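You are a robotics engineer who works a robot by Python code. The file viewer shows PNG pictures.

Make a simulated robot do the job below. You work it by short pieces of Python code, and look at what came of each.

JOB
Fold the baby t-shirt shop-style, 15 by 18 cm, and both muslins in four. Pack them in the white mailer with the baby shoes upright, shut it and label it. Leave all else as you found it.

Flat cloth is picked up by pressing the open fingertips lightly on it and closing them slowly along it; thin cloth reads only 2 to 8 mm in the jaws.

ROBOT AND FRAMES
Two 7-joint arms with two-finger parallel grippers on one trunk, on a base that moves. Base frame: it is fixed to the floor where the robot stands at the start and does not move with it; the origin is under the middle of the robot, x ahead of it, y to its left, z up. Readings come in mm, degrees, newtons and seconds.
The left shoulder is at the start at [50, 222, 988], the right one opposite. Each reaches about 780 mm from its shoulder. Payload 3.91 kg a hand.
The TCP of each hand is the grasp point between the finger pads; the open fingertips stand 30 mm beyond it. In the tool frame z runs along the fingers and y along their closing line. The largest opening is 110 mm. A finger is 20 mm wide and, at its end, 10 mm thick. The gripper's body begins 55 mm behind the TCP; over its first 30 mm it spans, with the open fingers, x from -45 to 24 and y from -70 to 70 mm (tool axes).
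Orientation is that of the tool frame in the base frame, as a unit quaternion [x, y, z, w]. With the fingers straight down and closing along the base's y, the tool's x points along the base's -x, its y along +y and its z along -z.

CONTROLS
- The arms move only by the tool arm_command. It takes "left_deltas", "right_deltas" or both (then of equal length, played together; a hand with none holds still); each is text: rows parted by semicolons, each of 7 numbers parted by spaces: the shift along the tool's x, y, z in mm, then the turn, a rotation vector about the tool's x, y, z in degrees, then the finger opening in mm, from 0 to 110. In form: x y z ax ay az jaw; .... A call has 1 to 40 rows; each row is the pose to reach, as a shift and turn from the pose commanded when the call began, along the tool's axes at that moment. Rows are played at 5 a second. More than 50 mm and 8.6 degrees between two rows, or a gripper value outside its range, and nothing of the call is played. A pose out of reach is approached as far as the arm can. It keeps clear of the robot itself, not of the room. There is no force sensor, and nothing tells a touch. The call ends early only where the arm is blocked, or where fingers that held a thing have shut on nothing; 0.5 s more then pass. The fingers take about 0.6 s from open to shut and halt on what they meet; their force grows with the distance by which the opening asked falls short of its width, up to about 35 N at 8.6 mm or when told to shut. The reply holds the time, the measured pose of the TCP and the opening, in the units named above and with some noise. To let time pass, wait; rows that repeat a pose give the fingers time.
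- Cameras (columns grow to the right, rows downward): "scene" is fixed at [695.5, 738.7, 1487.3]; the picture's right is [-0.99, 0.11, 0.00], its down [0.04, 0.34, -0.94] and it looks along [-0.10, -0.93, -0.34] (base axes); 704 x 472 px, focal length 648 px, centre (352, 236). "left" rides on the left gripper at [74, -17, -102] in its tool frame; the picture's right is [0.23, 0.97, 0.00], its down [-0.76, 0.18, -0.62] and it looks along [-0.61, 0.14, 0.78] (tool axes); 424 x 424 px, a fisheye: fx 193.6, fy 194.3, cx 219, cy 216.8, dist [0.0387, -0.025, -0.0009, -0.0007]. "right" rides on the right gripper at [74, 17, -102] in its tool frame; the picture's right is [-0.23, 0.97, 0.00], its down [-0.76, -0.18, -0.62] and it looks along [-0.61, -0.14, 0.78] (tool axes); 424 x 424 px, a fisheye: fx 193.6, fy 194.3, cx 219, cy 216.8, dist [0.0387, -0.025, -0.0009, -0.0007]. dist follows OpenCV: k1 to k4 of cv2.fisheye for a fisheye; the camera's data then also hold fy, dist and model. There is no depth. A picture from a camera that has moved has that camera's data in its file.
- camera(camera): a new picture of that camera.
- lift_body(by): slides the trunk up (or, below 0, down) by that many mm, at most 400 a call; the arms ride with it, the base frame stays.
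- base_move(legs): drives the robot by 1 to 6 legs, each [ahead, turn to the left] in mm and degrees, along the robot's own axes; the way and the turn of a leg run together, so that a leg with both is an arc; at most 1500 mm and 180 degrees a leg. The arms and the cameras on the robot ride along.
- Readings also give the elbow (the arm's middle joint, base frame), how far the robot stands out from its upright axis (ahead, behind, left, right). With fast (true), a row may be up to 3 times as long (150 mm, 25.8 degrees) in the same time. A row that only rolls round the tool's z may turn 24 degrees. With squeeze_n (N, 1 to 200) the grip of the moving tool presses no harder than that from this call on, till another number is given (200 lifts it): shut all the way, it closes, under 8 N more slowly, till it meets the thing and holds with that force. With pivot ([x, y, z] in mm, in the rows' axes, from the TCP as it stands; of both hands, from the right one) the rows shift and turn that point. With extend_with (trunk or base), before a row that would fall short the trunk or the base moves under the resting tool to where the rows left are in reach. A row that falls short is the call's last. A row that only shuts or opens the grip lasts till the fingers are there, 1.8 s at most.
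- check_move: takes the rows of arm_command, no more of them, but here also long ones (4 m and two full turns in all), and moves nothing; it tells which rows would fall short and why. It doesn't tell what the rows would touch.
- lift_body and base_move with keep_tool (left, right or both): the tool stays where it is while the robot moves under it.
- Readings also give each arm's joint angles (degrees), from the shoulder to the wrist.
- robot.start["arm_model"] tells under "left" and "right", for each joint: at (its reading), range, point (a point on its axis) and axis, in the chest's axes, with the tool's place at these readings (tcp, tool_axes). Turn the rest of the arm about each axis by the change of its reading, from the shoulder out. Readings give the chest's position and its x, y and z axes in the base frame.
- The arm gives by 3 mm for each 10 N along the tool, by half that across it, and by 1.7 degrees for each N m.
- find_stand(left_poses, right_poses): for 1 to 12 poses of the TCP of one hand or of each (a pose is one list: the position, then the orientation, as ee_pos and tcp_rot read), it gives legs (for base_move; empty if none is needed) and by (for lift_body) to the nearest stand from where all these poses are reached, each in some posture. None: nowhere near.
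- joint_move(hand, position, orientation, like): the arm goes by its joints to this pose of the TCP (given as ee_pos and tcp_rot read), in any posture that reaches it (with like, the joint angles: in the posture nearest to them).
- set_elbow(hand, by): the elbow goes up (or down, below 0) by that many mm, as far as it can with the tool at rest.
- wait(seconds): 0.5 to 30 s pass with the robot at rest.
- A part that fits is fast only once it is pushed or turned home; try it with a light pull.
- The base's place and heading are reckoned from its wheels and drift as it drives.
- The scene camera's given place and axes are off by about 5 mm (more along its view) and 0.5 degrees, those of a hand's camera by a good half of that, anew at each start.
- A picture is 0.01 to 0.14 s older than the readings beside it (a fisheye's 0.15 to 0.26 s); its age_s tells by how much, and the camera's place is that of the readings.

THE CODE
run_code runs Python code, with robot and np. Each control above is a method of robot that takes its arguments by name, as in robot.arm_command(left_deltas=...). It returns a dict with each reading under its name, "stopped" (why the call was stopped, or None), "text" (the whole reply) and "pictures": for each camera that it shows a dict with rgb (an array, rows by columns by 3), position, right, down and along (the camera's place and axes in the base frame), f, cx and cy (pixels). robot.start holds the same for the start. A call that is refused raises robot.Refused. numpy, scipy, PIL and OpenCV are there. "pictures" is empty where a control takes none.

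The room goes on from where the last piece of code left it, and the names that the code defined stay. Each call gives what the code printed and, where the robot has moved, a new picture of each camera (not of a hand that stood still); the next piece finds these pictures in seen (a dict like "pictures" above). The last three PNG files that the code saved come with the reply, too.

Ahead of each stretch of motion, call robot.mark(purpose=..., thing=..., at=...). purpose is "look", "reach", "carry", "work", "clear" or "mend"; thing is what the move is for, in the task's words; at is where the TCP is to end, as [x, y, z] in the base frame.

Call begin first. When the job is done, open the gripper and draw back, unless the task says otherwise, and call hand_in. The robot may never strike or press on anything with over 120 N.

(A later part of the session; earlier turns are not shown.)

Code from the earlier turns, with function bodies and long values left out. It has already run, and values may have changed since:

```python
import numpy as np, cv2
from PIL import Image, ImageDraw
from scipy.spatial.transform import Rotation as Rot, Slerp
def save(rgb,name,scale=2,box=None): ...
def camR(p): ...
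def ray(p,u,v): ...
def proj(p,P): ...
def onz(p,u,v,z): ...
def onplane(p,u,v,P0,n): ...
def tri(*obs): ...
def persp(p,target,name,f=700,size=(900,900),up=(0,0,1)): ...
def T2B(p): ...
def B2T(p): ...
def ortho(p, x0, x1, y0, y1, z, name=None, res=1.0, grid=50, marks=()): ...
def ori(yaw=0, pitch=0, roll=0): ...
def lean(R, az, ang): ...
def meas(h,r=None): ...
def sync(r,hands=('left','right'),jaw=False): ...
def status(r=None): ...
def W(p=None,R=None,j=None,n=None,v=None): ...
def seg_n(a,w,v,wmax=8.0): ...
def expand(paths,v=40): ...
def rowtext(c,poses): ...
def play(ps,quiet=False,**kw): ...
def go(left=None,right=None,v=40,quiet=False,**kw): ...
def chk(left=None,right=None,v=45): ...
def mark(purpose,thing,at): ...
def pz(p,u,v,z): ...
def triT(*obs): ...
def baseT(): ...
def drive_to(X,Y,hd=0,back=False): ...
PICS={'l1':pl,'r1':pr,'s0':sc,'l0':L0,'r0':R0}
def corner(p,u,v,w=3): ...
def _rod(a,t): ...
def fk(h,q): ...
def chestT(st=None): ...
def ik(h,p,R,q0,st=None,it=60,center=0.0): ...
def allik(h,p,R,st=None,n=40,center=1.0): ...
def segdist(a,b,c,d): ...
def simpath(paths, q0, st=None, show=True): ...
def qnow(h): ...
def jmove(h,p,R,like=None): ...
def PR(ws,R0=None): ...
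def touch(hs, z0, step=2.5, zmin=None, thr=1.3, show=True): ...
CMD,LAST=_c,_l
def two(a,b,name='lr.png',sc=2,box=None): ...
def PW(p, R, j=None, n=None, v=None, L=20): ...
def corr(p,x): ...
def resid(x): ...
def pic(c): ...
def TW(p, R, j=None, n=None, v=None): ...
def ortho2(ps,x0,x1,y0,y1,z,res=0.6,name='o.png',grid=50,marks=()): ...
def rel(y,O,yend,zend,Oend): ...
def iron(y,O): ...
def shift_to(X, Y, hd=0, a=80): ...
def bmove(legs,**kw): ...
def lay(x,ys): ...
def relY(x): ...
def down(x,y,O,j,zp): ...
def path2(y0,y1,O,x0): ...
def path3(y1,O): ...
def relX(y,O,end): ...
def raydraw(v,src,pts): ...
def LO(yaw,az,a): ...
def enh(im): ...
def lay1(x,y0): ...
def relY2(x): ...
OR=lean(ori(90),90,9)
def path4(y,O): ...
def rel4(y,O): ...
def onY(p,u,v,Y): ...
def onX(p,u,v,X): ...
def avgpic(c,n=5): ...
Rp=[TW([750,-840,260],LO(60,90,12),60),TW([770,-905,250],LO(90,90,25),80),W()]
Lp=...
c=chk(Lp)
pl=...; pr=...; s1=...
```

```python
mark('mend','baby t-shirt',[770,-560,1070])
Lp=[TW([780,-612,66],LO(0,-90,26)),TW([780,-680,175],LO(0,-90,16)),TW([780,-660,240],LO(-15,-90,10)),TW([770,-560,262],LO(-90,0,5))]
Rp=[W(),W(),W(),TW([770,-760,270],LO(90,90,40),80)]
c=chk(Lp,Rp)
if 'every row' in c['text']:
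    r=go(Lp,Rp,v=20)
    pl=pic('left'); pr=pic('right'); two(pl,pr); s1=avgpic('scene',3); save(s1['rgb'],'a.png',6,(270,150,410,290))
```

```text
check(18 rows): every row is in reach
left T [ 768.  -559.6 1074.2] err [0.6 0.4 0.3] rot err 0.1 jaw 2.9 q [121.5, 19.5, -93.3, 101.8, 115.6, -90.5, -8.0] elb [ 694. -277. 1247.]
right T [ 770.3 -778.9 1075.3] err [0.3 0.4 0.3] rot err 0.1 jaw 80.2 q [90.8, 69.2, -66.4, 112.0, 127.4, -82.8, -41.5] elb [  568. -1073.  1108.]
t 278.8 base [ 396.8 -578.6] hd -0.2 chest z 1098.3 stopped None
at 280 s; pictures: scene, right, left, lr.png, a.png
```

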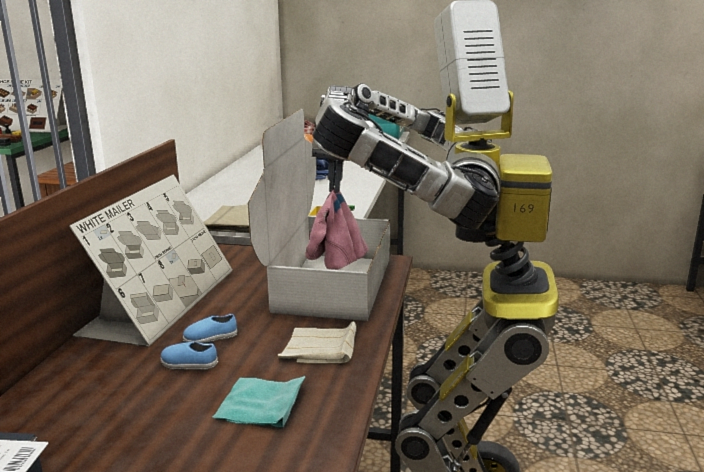

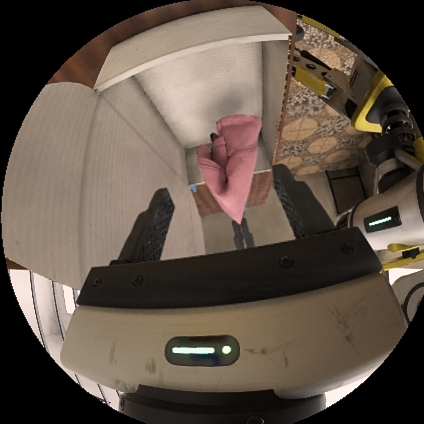

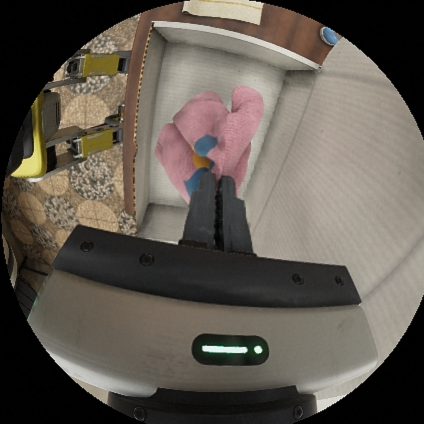

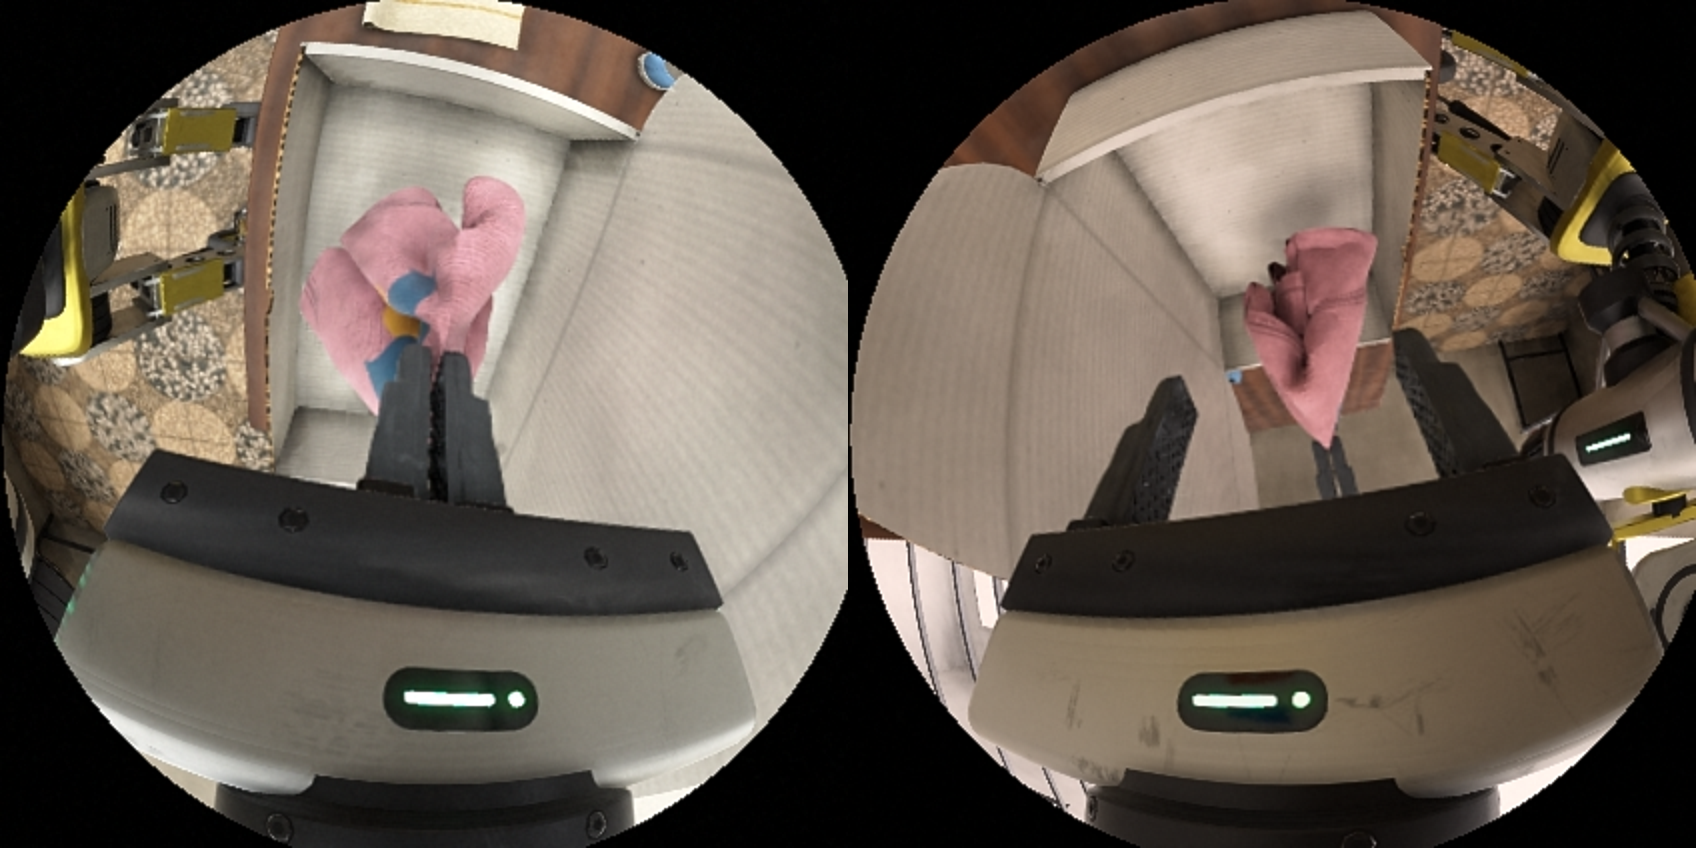

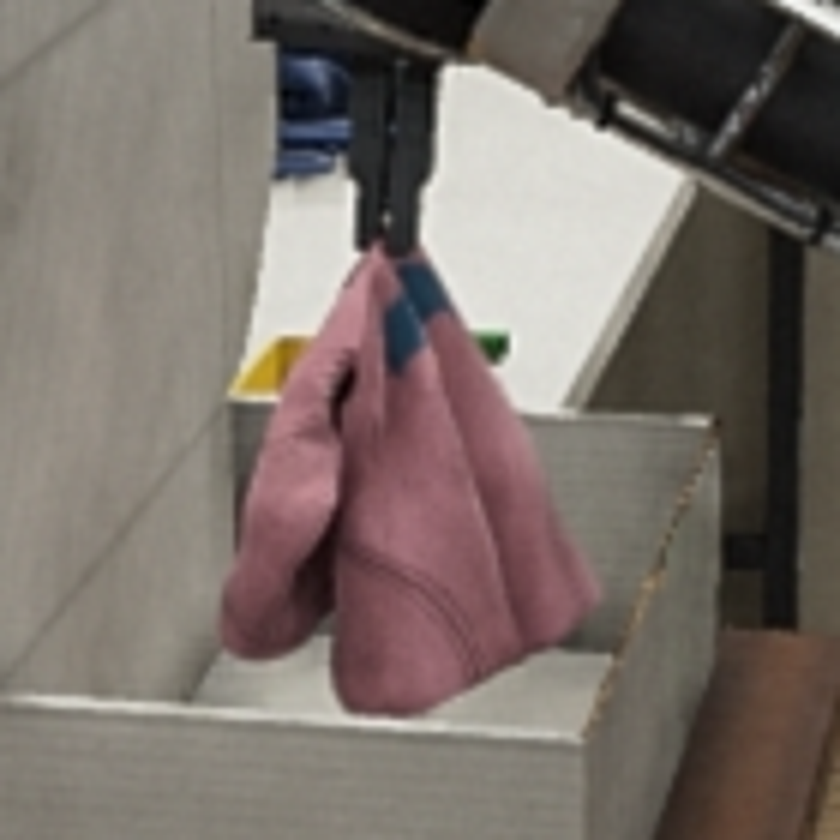

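```python
pr=avgpic('right',4); pl=avgpic('left',4)
C0=np.array([770,-560,1000.])
va=persp(pr,T2B(C0+[0,-30,-20]),None,f=1100,size=(600,800)); vb=persp(pl,T2B(C0),None,f=600,size=(600,800),up=tuple(T2B([0,-1,0.3])))
Image.fromarray(np.hstack([enh(va['rgb']),enh(vb['rgb'])])).save('a.png')
print(B2T(pr['position']),B2T(pl['position']))
def raysph(p,u,v,C,R):
    o,d=ray(p,u,v); o=B2T(o); d=B2T(d); b=(C-o)@d; h=R*R-(np.sum((C-o)**2)-b*b)
    return o+d*(b-np.sqrt(max(h,0))), h
for uv in [(225,199),(227.5,192.5)]:
    for R_ in (60,72): print(uv,R_,raysph(pr,*uv,np.array([770,-560,1054.]),R_))
```

```text
[ 753.8 -901.5 1106.1] [ 745.8 -487.  1174.1]
(225, 199) 60 (array([ 783.4, -604.2, 1015.7]), np.float64(887.8889781267062))
(225, 199) 72 (array([ 781.5, -623.2, 1021.5]), np.float64(2471.888978126706))
(227.5, 192.5) 60 (array([ 779.6, -579.8,  997.5]), np.float64(-74.83077670520288))
(227.5, 192.5) 72 (array([ 776.7, -616.5, 1009.9]), np.float64(1509.1692232947971))
at 282 s; pictures: a.png
```

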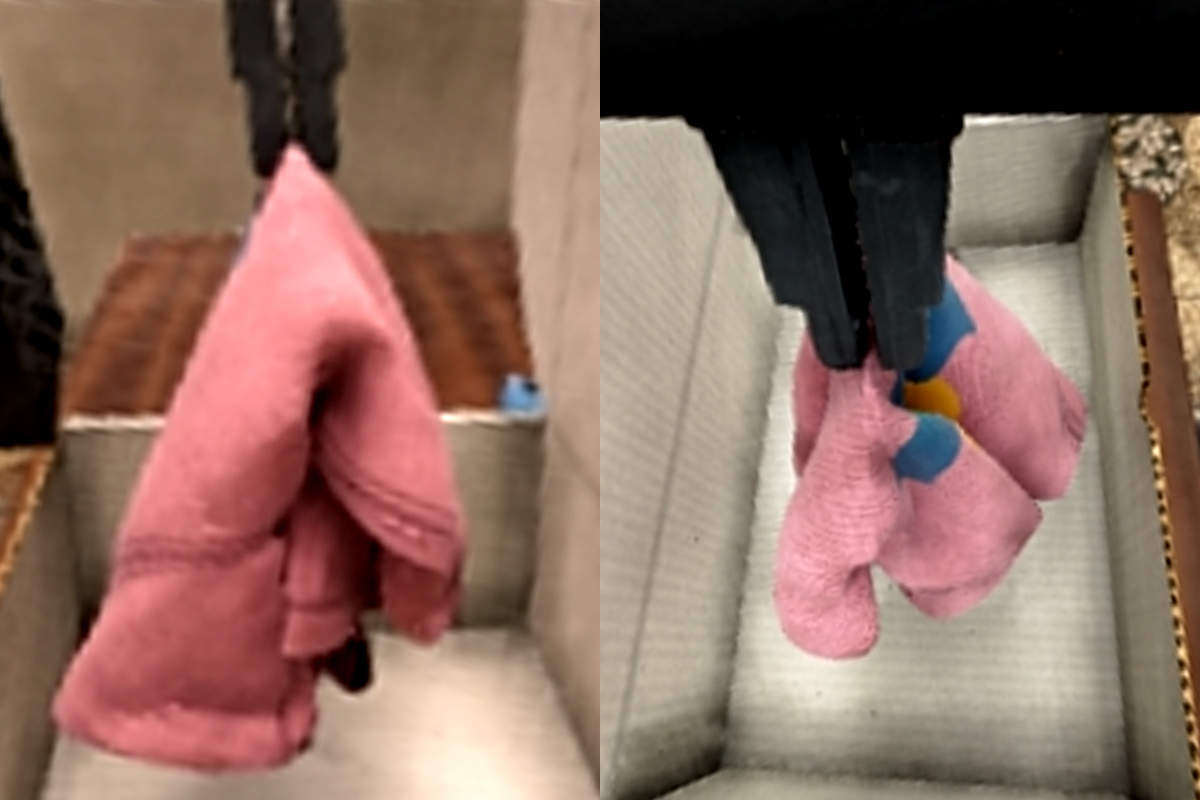

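```python
def AW(p,R,j=None,n=None,v=None): return W(np.array(p,float)-R.apply([0,0,30]),R,j,n,v)   # absolute tip position
O45=LO(90,90,45); fd=O45.apply([0,0,1]); tip=np.array([778,-593,1005.])
Rp=[AW(tip-60*fd,O45,72),AW(tip,O45,72,v=15)]
c=chk(None,Rp)
if 'every row' in c['text']:
    mark('mend','baby t-shirt',list(tip-30*fd))
    r=go(None,Rp,v=30)
    pl=pic('left'); pr=pic('right'); two(pl,pr,sc=3,box=(90,20,350,280)); s1=avgpic('scene',3); save(s1['rgb'],'a.png',6,(270,150,410,290))
```

```text
check(7 rows): every row is in reach
left T [ 767.7 -559.9 1073.9] err [0.4 0.1 0. ] rot err 0.2 jaw 2.9 q [121.5, 19.4, -93.4, 101.7, 115.6, -90.5, -7.8] elb [ 694. -277. 1247.]
right T [ 778.3 -613.4 1025.7] err [ 0.3  0.8 -0.5] rot err 0.2 jaw 73.1 q [88.3, 46.7, -75.5, 116.6, 111.1, -60.1, -22.7] elb [  664. -1005.  1097.]
t 284.2 base [ 396.8 -578.6] hd -0.2 chest z 1098.1 stopped None
at 284 s; pictures: scene, right, lr.png, a.png
```

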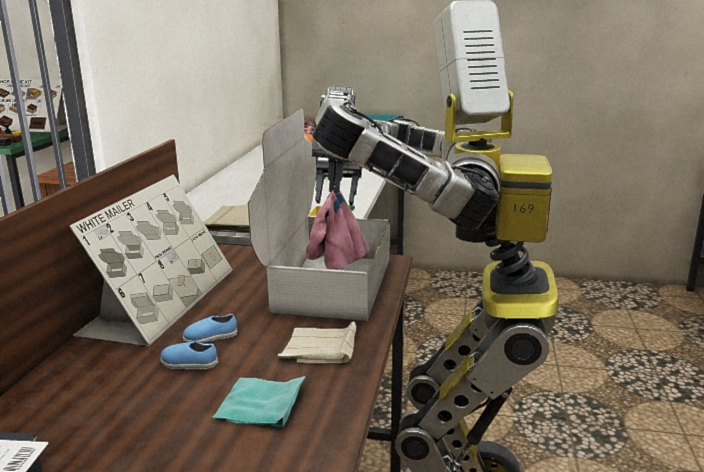

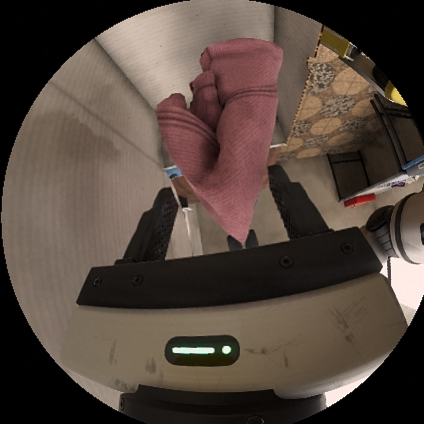

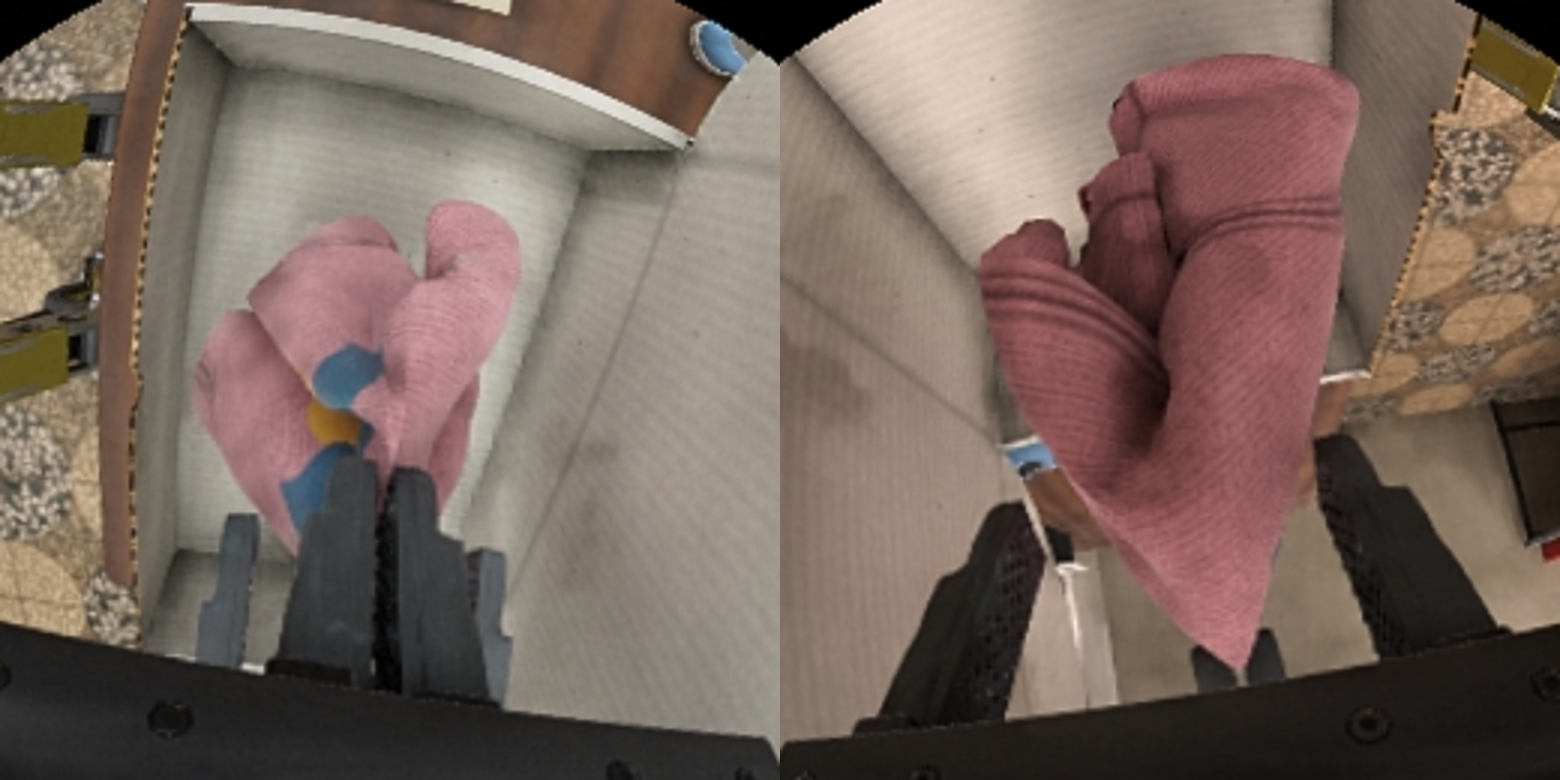

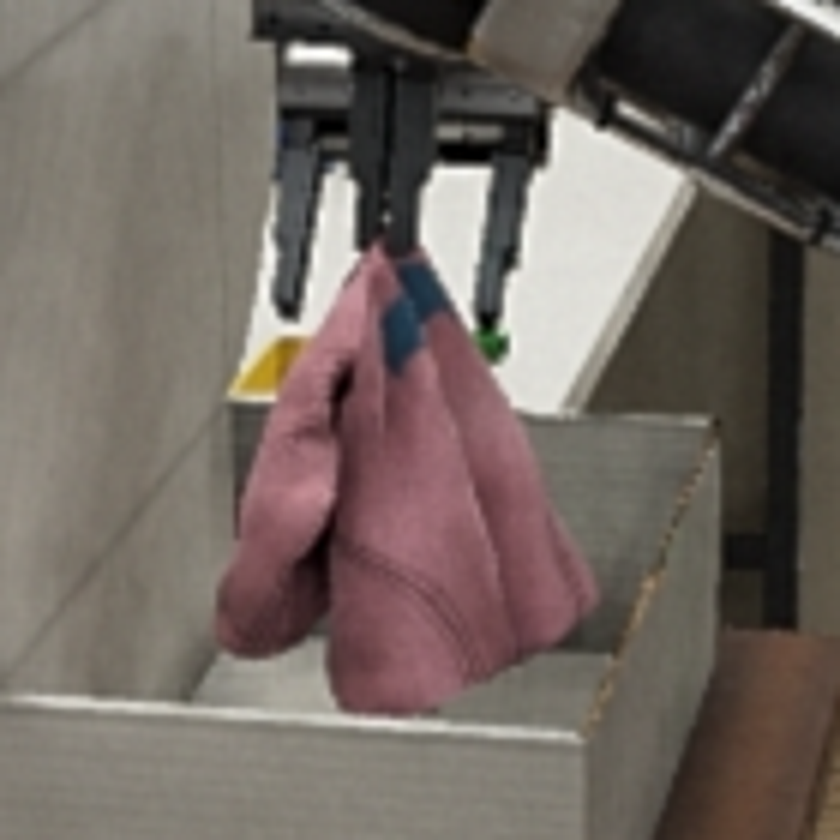

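```python
status()
pl=pic('left'); pr=pic('right'); ps=pic('scene')
two(pl,pr,'a.png',2)
from PIL import Image
im=Image.fromarray(ps['rgb']); im.resize((1408,944),Image.LANCZOS).save('b.png')
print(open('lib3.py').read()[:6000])
```

```text
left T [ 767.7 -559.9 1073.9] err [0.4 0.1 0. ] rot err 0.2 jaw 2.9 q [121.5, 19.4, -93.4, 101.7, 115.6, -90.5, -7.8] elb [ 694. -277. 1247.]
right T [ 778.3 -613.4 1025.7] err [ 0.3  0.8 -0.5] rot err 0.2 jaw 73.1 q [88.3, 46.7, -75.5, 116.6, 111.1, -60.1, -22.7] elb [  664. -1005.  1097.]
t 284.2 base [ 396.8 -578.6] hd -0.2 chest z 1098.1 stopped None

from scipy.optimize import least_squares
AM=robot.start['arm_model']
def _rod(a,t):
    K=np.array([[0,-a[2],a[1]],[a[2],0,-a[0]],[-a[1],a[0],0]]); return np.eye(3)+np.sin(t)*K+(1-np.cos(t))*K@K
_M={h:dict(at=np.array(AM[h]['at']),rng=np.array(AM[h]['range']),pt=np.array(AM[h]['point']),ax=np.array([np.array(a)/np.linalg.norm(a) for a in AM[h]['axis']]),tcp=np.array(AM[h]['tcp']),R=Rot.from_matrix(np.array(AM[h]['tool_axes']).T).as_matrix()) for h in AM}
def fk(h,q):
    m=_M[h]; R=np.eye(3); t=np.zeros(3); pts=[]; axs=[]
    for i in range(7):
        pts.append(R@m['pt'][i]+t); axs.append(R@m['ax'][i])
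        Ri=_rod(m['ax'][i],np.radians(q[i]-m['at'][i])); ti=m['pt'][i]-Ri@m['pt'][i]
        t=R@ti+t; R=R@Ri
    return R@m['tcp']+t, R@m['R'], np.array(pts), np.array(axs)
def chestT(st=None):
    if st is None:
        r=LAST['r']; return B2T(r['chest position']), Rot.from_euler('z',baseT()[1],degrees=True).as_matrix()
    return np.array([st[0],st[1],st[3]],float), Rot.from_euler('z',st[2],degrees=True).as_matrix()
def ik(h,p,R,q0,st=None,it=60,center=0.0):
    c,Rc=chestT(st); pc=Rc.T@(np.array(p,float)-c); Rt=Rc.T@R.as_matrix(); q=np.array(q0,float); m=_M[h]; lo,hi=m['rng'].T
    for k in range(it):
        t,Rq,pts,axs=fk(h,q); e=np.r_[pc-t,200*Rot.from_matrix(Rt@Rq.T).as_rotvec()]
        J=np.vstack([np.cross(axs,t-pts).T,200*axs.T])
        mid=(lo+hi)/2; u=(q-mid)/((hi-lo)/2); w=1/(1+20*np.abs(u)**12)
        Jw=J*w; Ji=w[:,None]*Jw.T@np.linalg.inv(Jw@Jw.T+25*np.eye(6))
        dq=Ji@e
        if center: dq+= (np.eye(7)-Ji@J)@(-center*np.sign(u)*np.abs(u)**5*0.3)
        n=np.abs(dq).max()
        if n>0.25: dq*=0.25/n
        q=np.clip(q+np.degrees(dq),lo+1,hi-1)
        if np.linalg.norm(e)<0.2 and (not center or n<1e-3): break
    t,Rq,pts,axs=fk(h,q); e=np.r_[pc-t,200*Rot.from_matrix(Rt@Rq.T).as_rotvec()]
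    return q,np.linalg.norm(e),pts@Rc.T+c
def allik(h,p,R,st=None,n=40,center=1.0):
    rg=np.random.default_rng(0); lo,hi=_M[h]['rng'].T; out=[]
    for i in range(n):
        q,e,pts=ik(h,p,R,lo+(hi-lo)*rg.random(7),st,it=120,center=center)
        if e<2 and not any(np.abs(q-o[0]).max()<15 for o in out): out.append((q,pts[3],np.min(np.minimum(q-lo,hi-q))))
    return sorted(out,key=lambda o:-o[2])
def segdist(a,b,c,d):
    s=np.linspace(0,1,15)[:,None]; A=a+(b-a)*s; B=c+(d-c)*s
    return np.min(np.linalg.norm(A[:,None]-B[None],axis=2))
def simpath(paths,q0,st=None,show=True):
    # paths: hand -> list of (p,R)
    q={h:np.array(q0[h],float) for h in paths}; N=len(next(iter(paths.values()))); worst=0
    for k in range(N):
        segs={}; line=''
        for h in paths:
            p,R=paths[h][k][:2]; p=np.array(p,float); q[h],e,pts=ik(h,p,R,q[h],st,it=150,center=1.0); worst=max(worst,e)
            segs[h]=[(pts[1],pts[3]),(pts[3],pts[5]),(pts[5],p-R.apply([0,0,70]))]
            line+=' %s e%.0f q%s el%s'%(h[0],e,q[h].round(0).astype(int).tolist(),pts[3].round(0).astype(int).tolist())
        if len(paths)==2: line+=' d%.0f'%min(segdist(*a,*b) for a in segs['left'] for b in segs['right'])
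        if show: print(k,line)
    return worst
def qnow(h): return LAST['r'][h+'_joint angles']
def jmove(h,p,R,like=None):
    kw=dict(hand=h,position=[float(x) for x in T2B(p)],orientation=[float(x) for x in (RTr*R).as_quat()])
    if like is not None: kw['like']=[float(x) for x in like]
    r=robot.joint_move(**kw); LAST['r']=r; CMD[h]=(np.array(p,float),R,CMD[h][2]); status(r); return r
at 284 s; pictures: a.png, b.png
```

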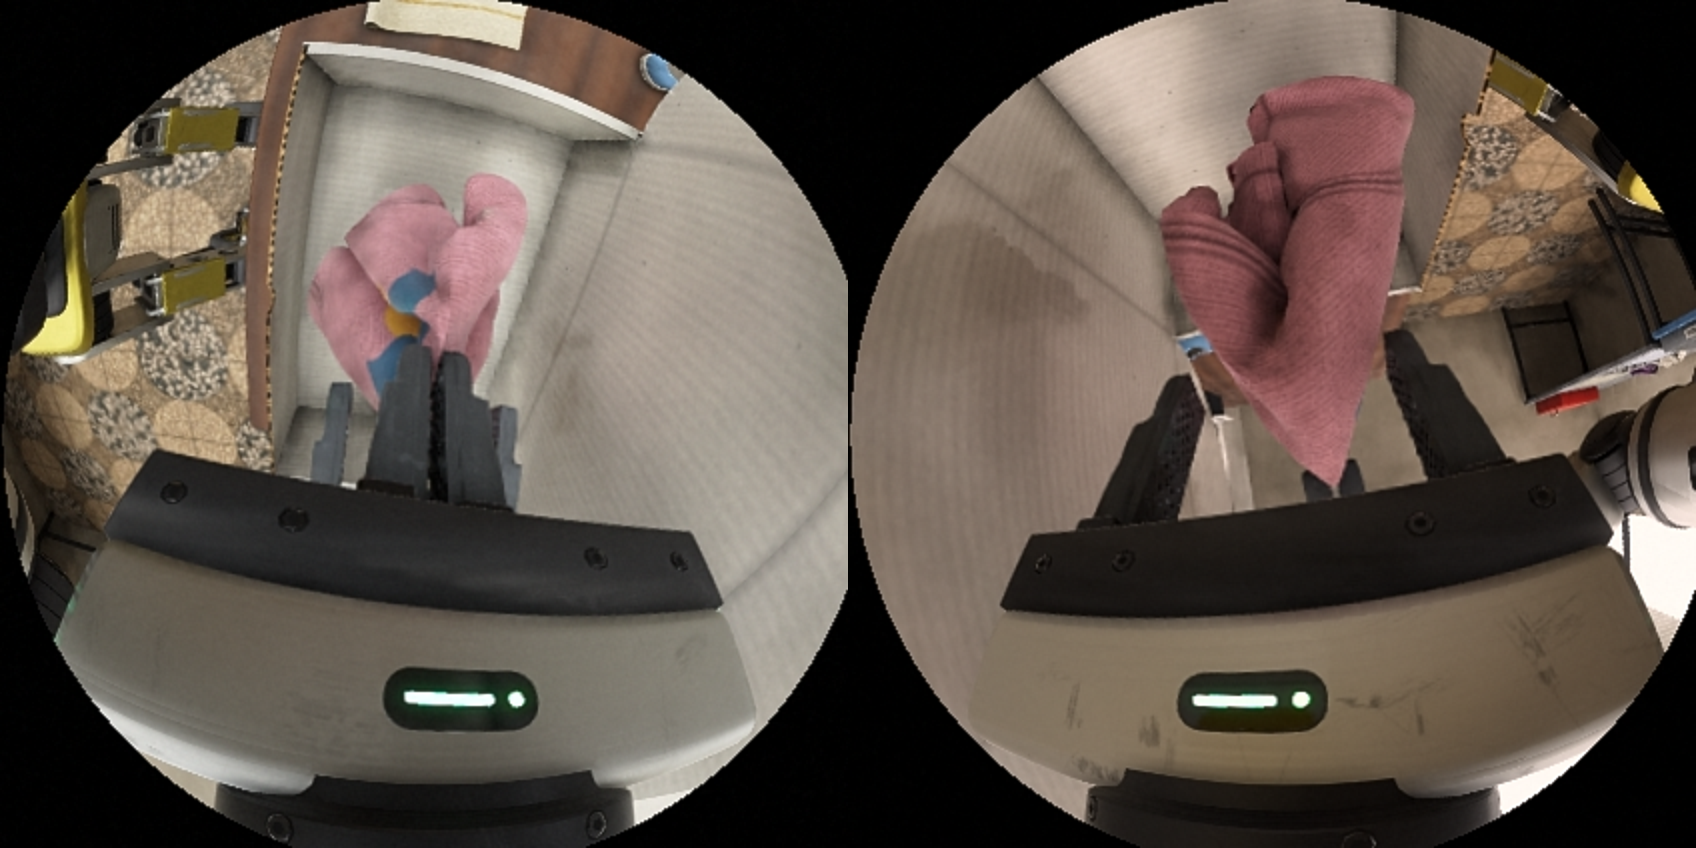

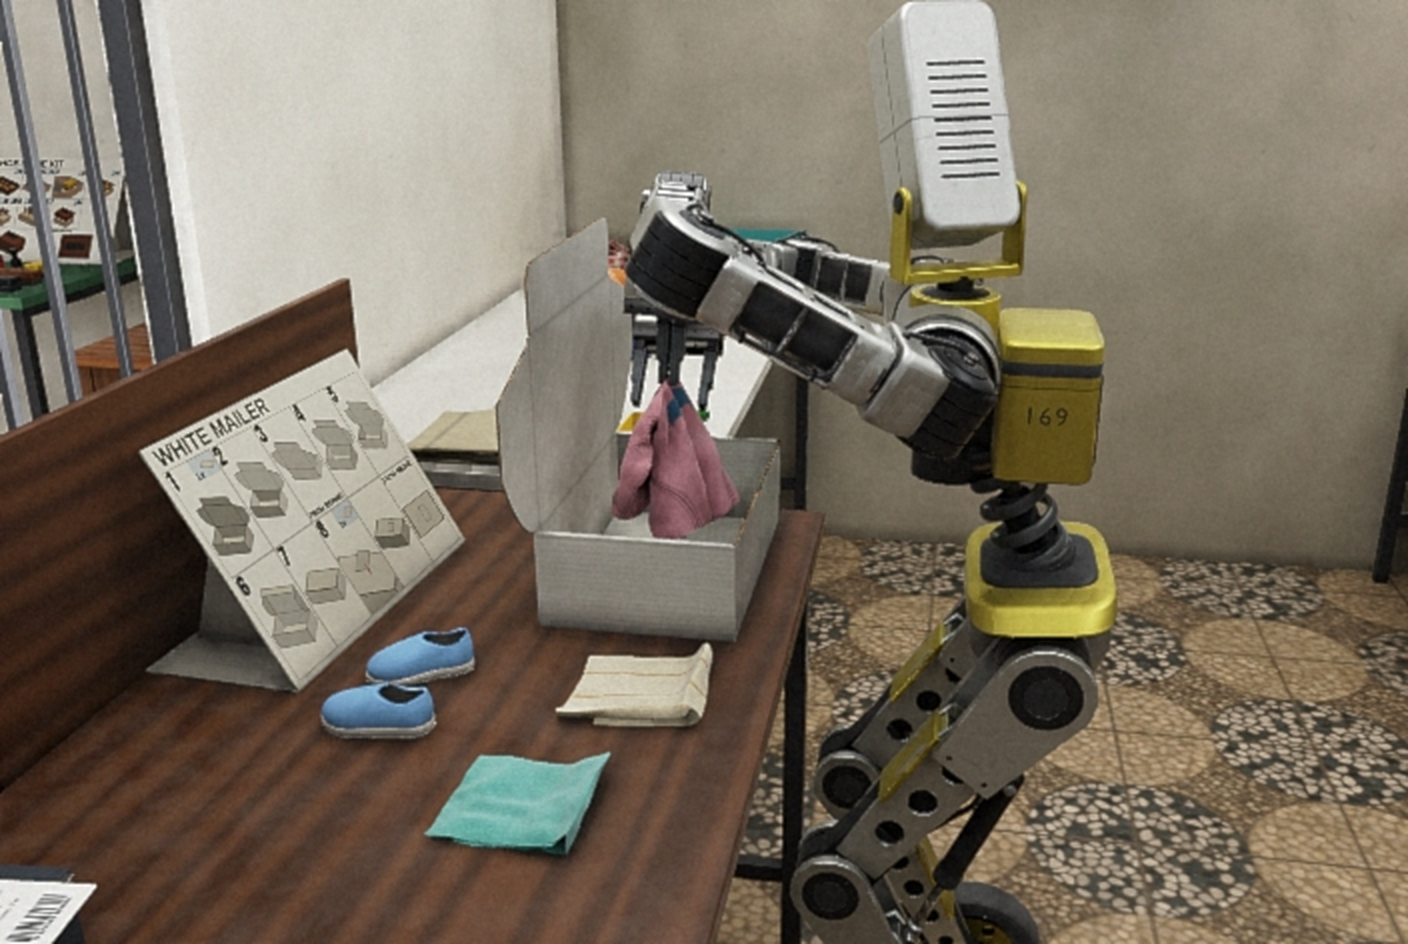

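```python
PICS['l20']=pl; PICS['r20']=pr
print(B2T(pr['position']), B2T(pl['position']))
v=persp(pr,T2B([778,-585,990]),'a.png',f=500,size=(900,900))
v2=persp(pl,T2B([770,-560,980]),'b.png',f=600,size=(900,900),up=T2B([1,0,0]))
v3=persp(ps,T2B([775,-590,990]),'c.png',f=4200,size=(900,900))
```

```text
[ 762.1 -738.  1045.9] [ 745.8 -487.  1174.1]
at 284 s; pictures: a.png, b.png, c.png
```

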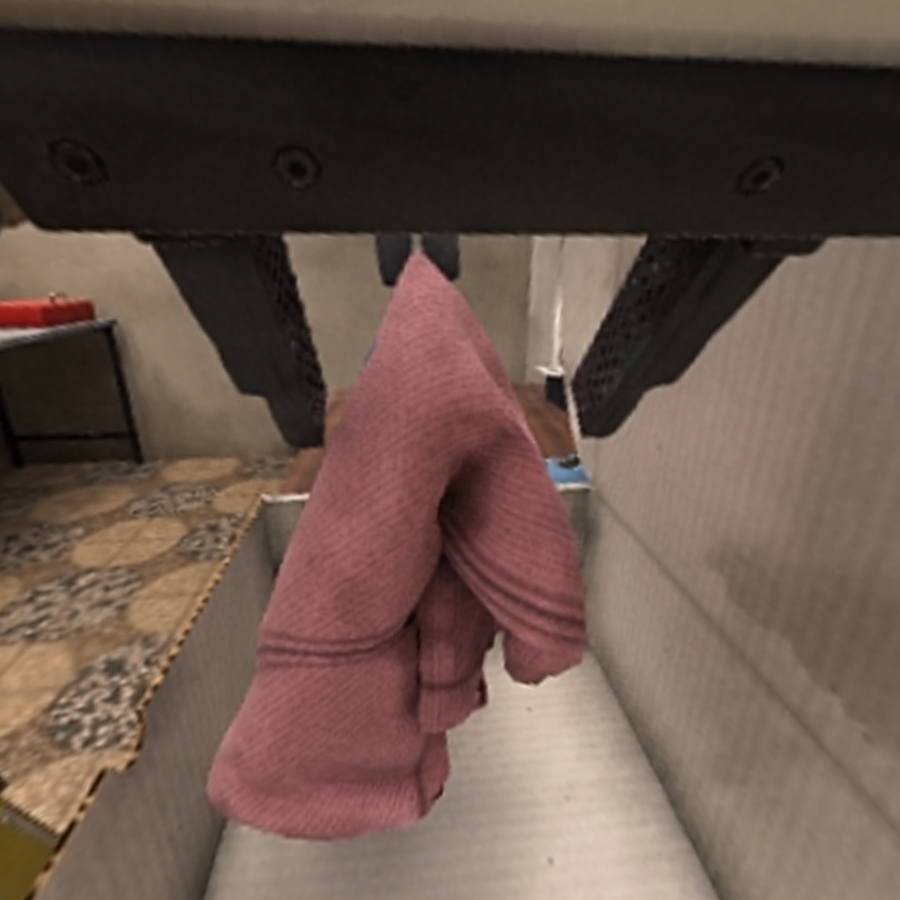

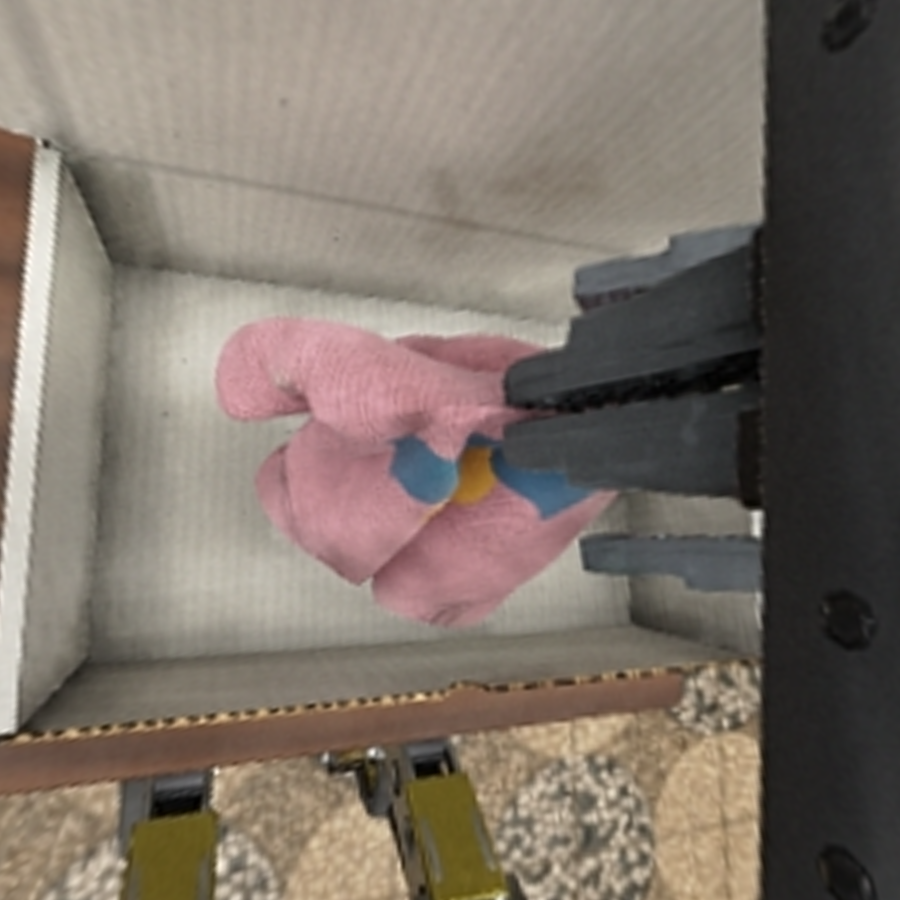

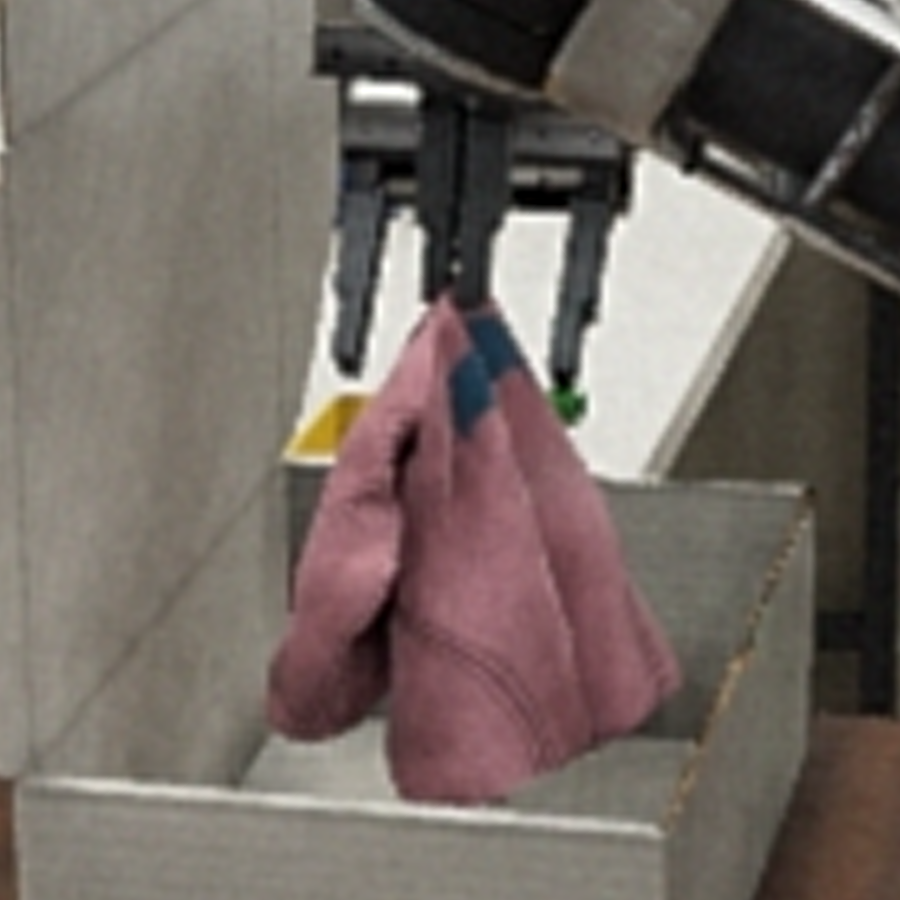

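```python
mark('mend','t-shirt',[776,-611,1018])
go(right=[AW([776,-590,997],O45,55,n=2),W(j=25,n=2),W(j=0,n=3),W(n=1)])
pl=pic('left'); pr=pic('right'); ps=pic('scene')
v=persp(pr,T2B([778,-585,990]),'a.png',f=500,size=(900,900))
v3=persp(ps,T2B([775,-590,990]),'c.png',f=4200,size=(900,900))
```

```text
left T [ 767.6 -559.9 1073.9] err [0.3 0.1 0. ] rot err 0.2 jaw 2.9 q [121.5, 19.4, -93.4, 101.7, 115.6, -90.5, -7.8] elb [ 694. -277. 1247.]
right T [ 776.1 -611.4 1018. ] err [ 0.1 -0.2 -0.2] rot err 0.2 jaw 7.7 q [87.4, 46.7, -76.0, 117.4, 109.8, -59.2, -22.3] elb [  664. -1005.  1093.]
t 291.8 base [ 396.8 -578.6] hd -0.2 chest z 1098.1 stopped None
at 292 s; pictures: scene, right, a.png, c.png
```

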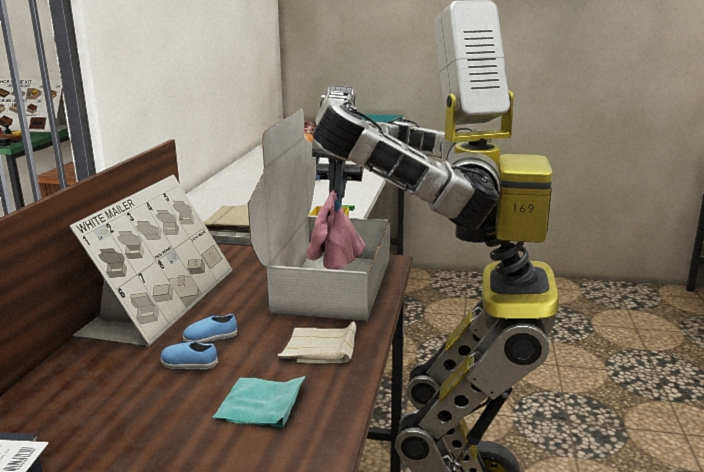

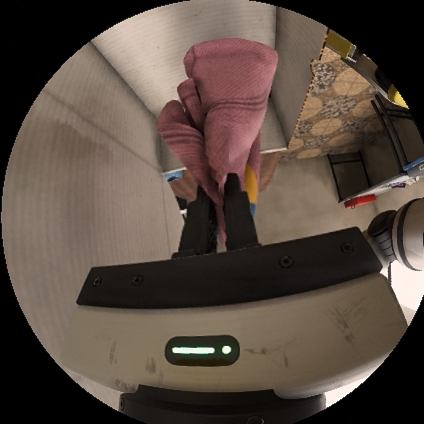

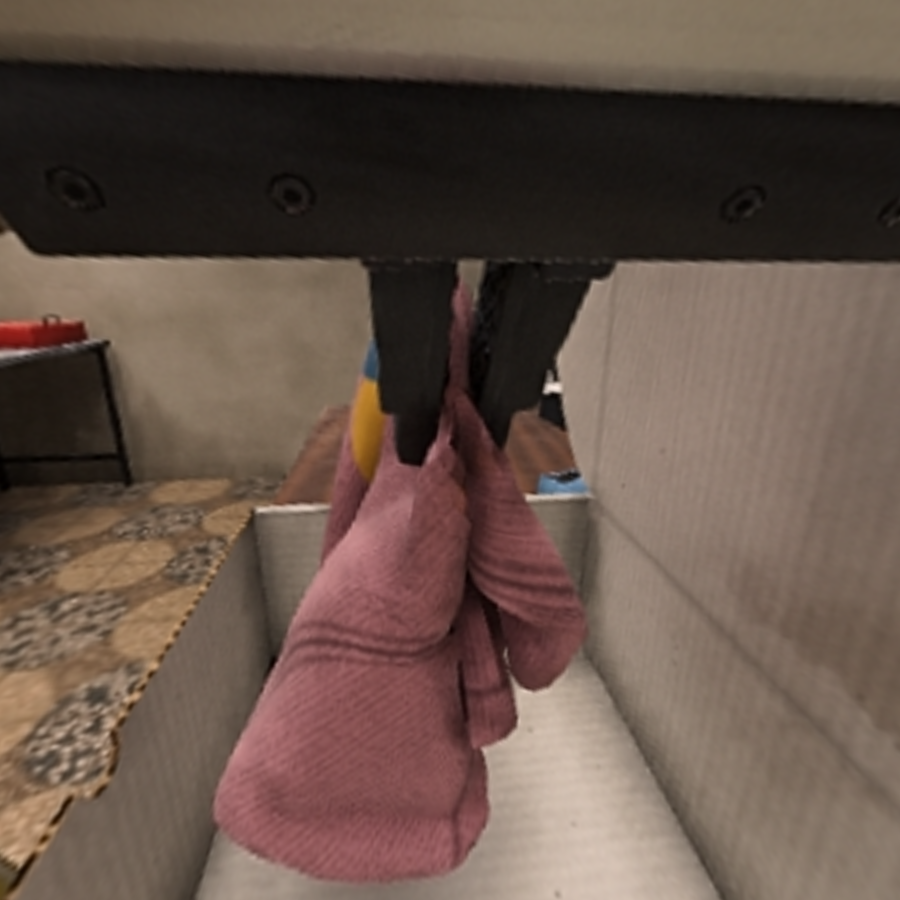

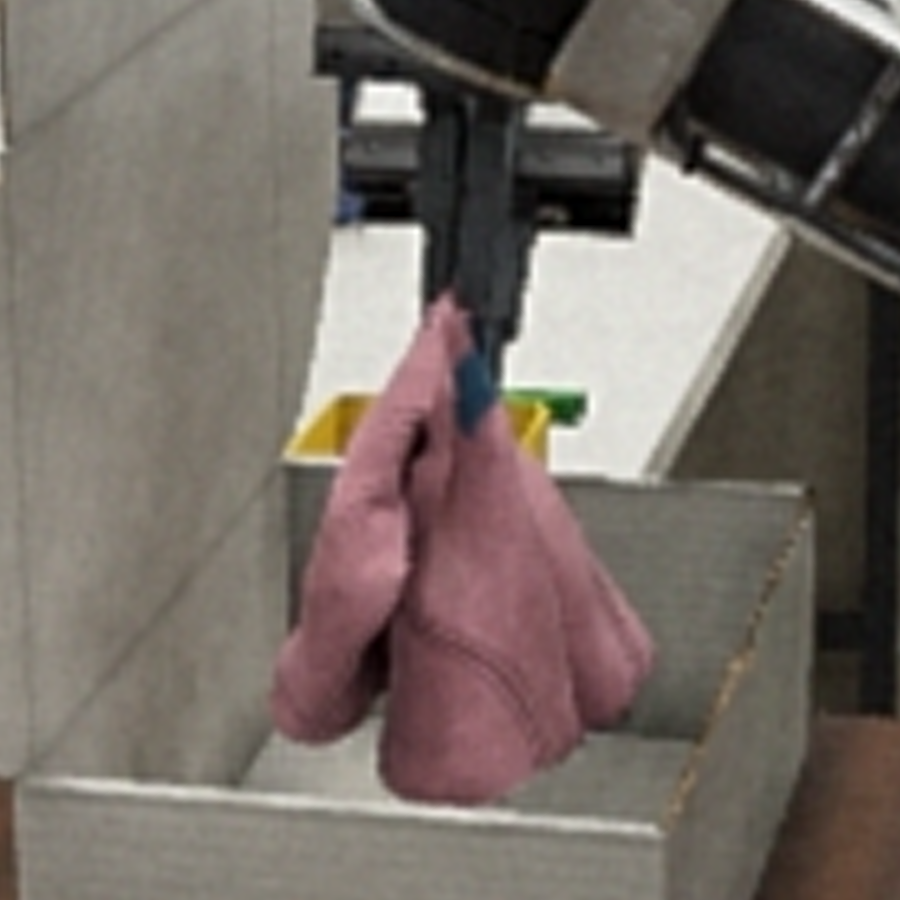

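```python
L50=LO(-90,-90,52)
def arcpair(n=7):
    Ls=[];Rs=[]
    G0=np.array([776,-595.7,1002.7]); G1=np.array([772,-652,1075.])
    RL0=CMD['left'][1]; RR0=CMD['right'][1]; OR2=lean(OR,0,5)
    for i in range(1,n+1):
        t=i/n; G=G0+(G1-G0)*t; a=np.radians(50*(1-t)); d=56+3*t
        RL=RL0*Rot.from_rotvec((RL0.inv()*L50).as_rotvec()*t); RR=RR0*Rot.from_rotvec((RR0.inv()*OR2).as_rotvec()*t)
        P=G+np.array([-6*(1-t),d*np.cos(a),d*np.sin(a)])
        Ls.append(AW(P+RL.apply([0,0,2]),RL)); Rs.append(AW(G+RR.apply([0,0,8]),RR))
    return Ls,Rs
Ls,Rs=arcpair()
r=chk(Ls,Rs)
print([ (w['p']).round() for w in Ls])
simpath({'left':[(w['p'],w['R']) for w in Ls],'right':[(w['p'],w['R']) for w in Rs]},{'left':qnow('left'),'right':qnow('right')})
```

```text
check(7 rows): every row is in reach
[array([ 768., -559., 1079.]), array([ 769., -558., 1084.]), array([ 769., -559., 1087.]), array([ 770., -560., 1089.]), array([ 771., -563., 1091.]), array([ 771., -566., 1092.]), array([ 772., -571., 1092.])]
0  l e0 q[121, 24, -92, 104, 117, -85, -10] el[689, -254, 1241] r e0 q[83, 43, -65, 117, 105, -71, -17] el[674, -992, 1077] d131
1  l e0 q[116, 29, -86, 106, 115, -83, -9] el[692, -233, 1216] r e0 q[89, 42, -69, 116, 106, -75, -15] el[678, -989, 1101] d134
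2  l e0 q[109, 32, -80, 108, 113, -81, -10] el[695, -215, 1188] r e0 q[97, 42, -73, 115, 109, -78, -15] el[679, -985, 1130] d138
3  l e0 q[102, 35, -73, 110, 112, -79, -10] el[696, -202, 1158] r e0 q[104, 40, -78, 113, 111, -80, -14] el[677, -980, 1159] d142
4  l e0 q[95, 37, -66, 112, 110, -76, -11] el[696, -193, 1127] r e0 q[111, 39, -83, 111, 114, -82, -14] el[673, -973, 1187] d146
5  l e0 q[87, 38, -59, 114, 108, -73, -12] el[694, -188, 1093] r e0 q[118, 37, -88, 110, 117, -85, -15] el[667, -964, 1214] d150
6  l e0 q[78, 38, -52, 115, 106, -71, -13] el[691, -188, 1059] r e0 q[124, 35, -93, 108, 119, -87, -16] el[659, -954, 1240] d154
at 292 s; pictures: scene
```

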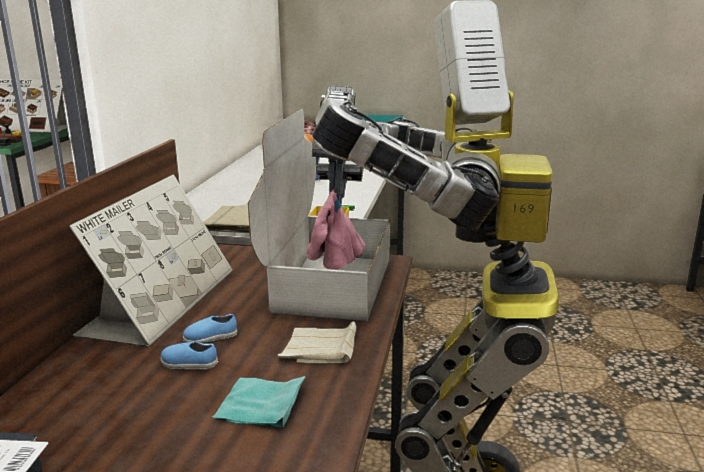

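```python
mark('mend','t-shirt',Ls[-1]['p'])
go(Ls,Rs)
pl=pic('left'); pr=pic('right'); ps=pic('scene')
v=persp(pr,T2B([772,-640,1000]),'a.png',f=500,size=(900,900))
v2=persp(pl,T2B([772,-590,1010]),'b.png',f=500,size=(900,900))
v3=persp(ps,T2B([775,-620,1010]),'c.png',f=4200,size=(900,900))
```

```text
left T [ 772.5 -570.9 1092.3] err [0.5 0.  0.1] rot err 0.2 jaw 2.9 q [99.5, 45.0, -78.8, 115.0, 121.0, -53.7, -21.4] elb [ 669. -161. 1139.]
right T [ 770.1 -655.1 1096.4] err [-0.   0.4 -0.2] rot err 0.2 jaw 5.3 q [113.0, 34.0, -80.3, 107.7, 112.9, -95.0, -12.3] elb [ 681. -952. 1202.]
t 293.9 base [ 396.8 -578.6] hd -0.2 chest z 1098.1 stopped None
at 294 s; pictures: scene, right, left, a.png, b.png, c.png
```

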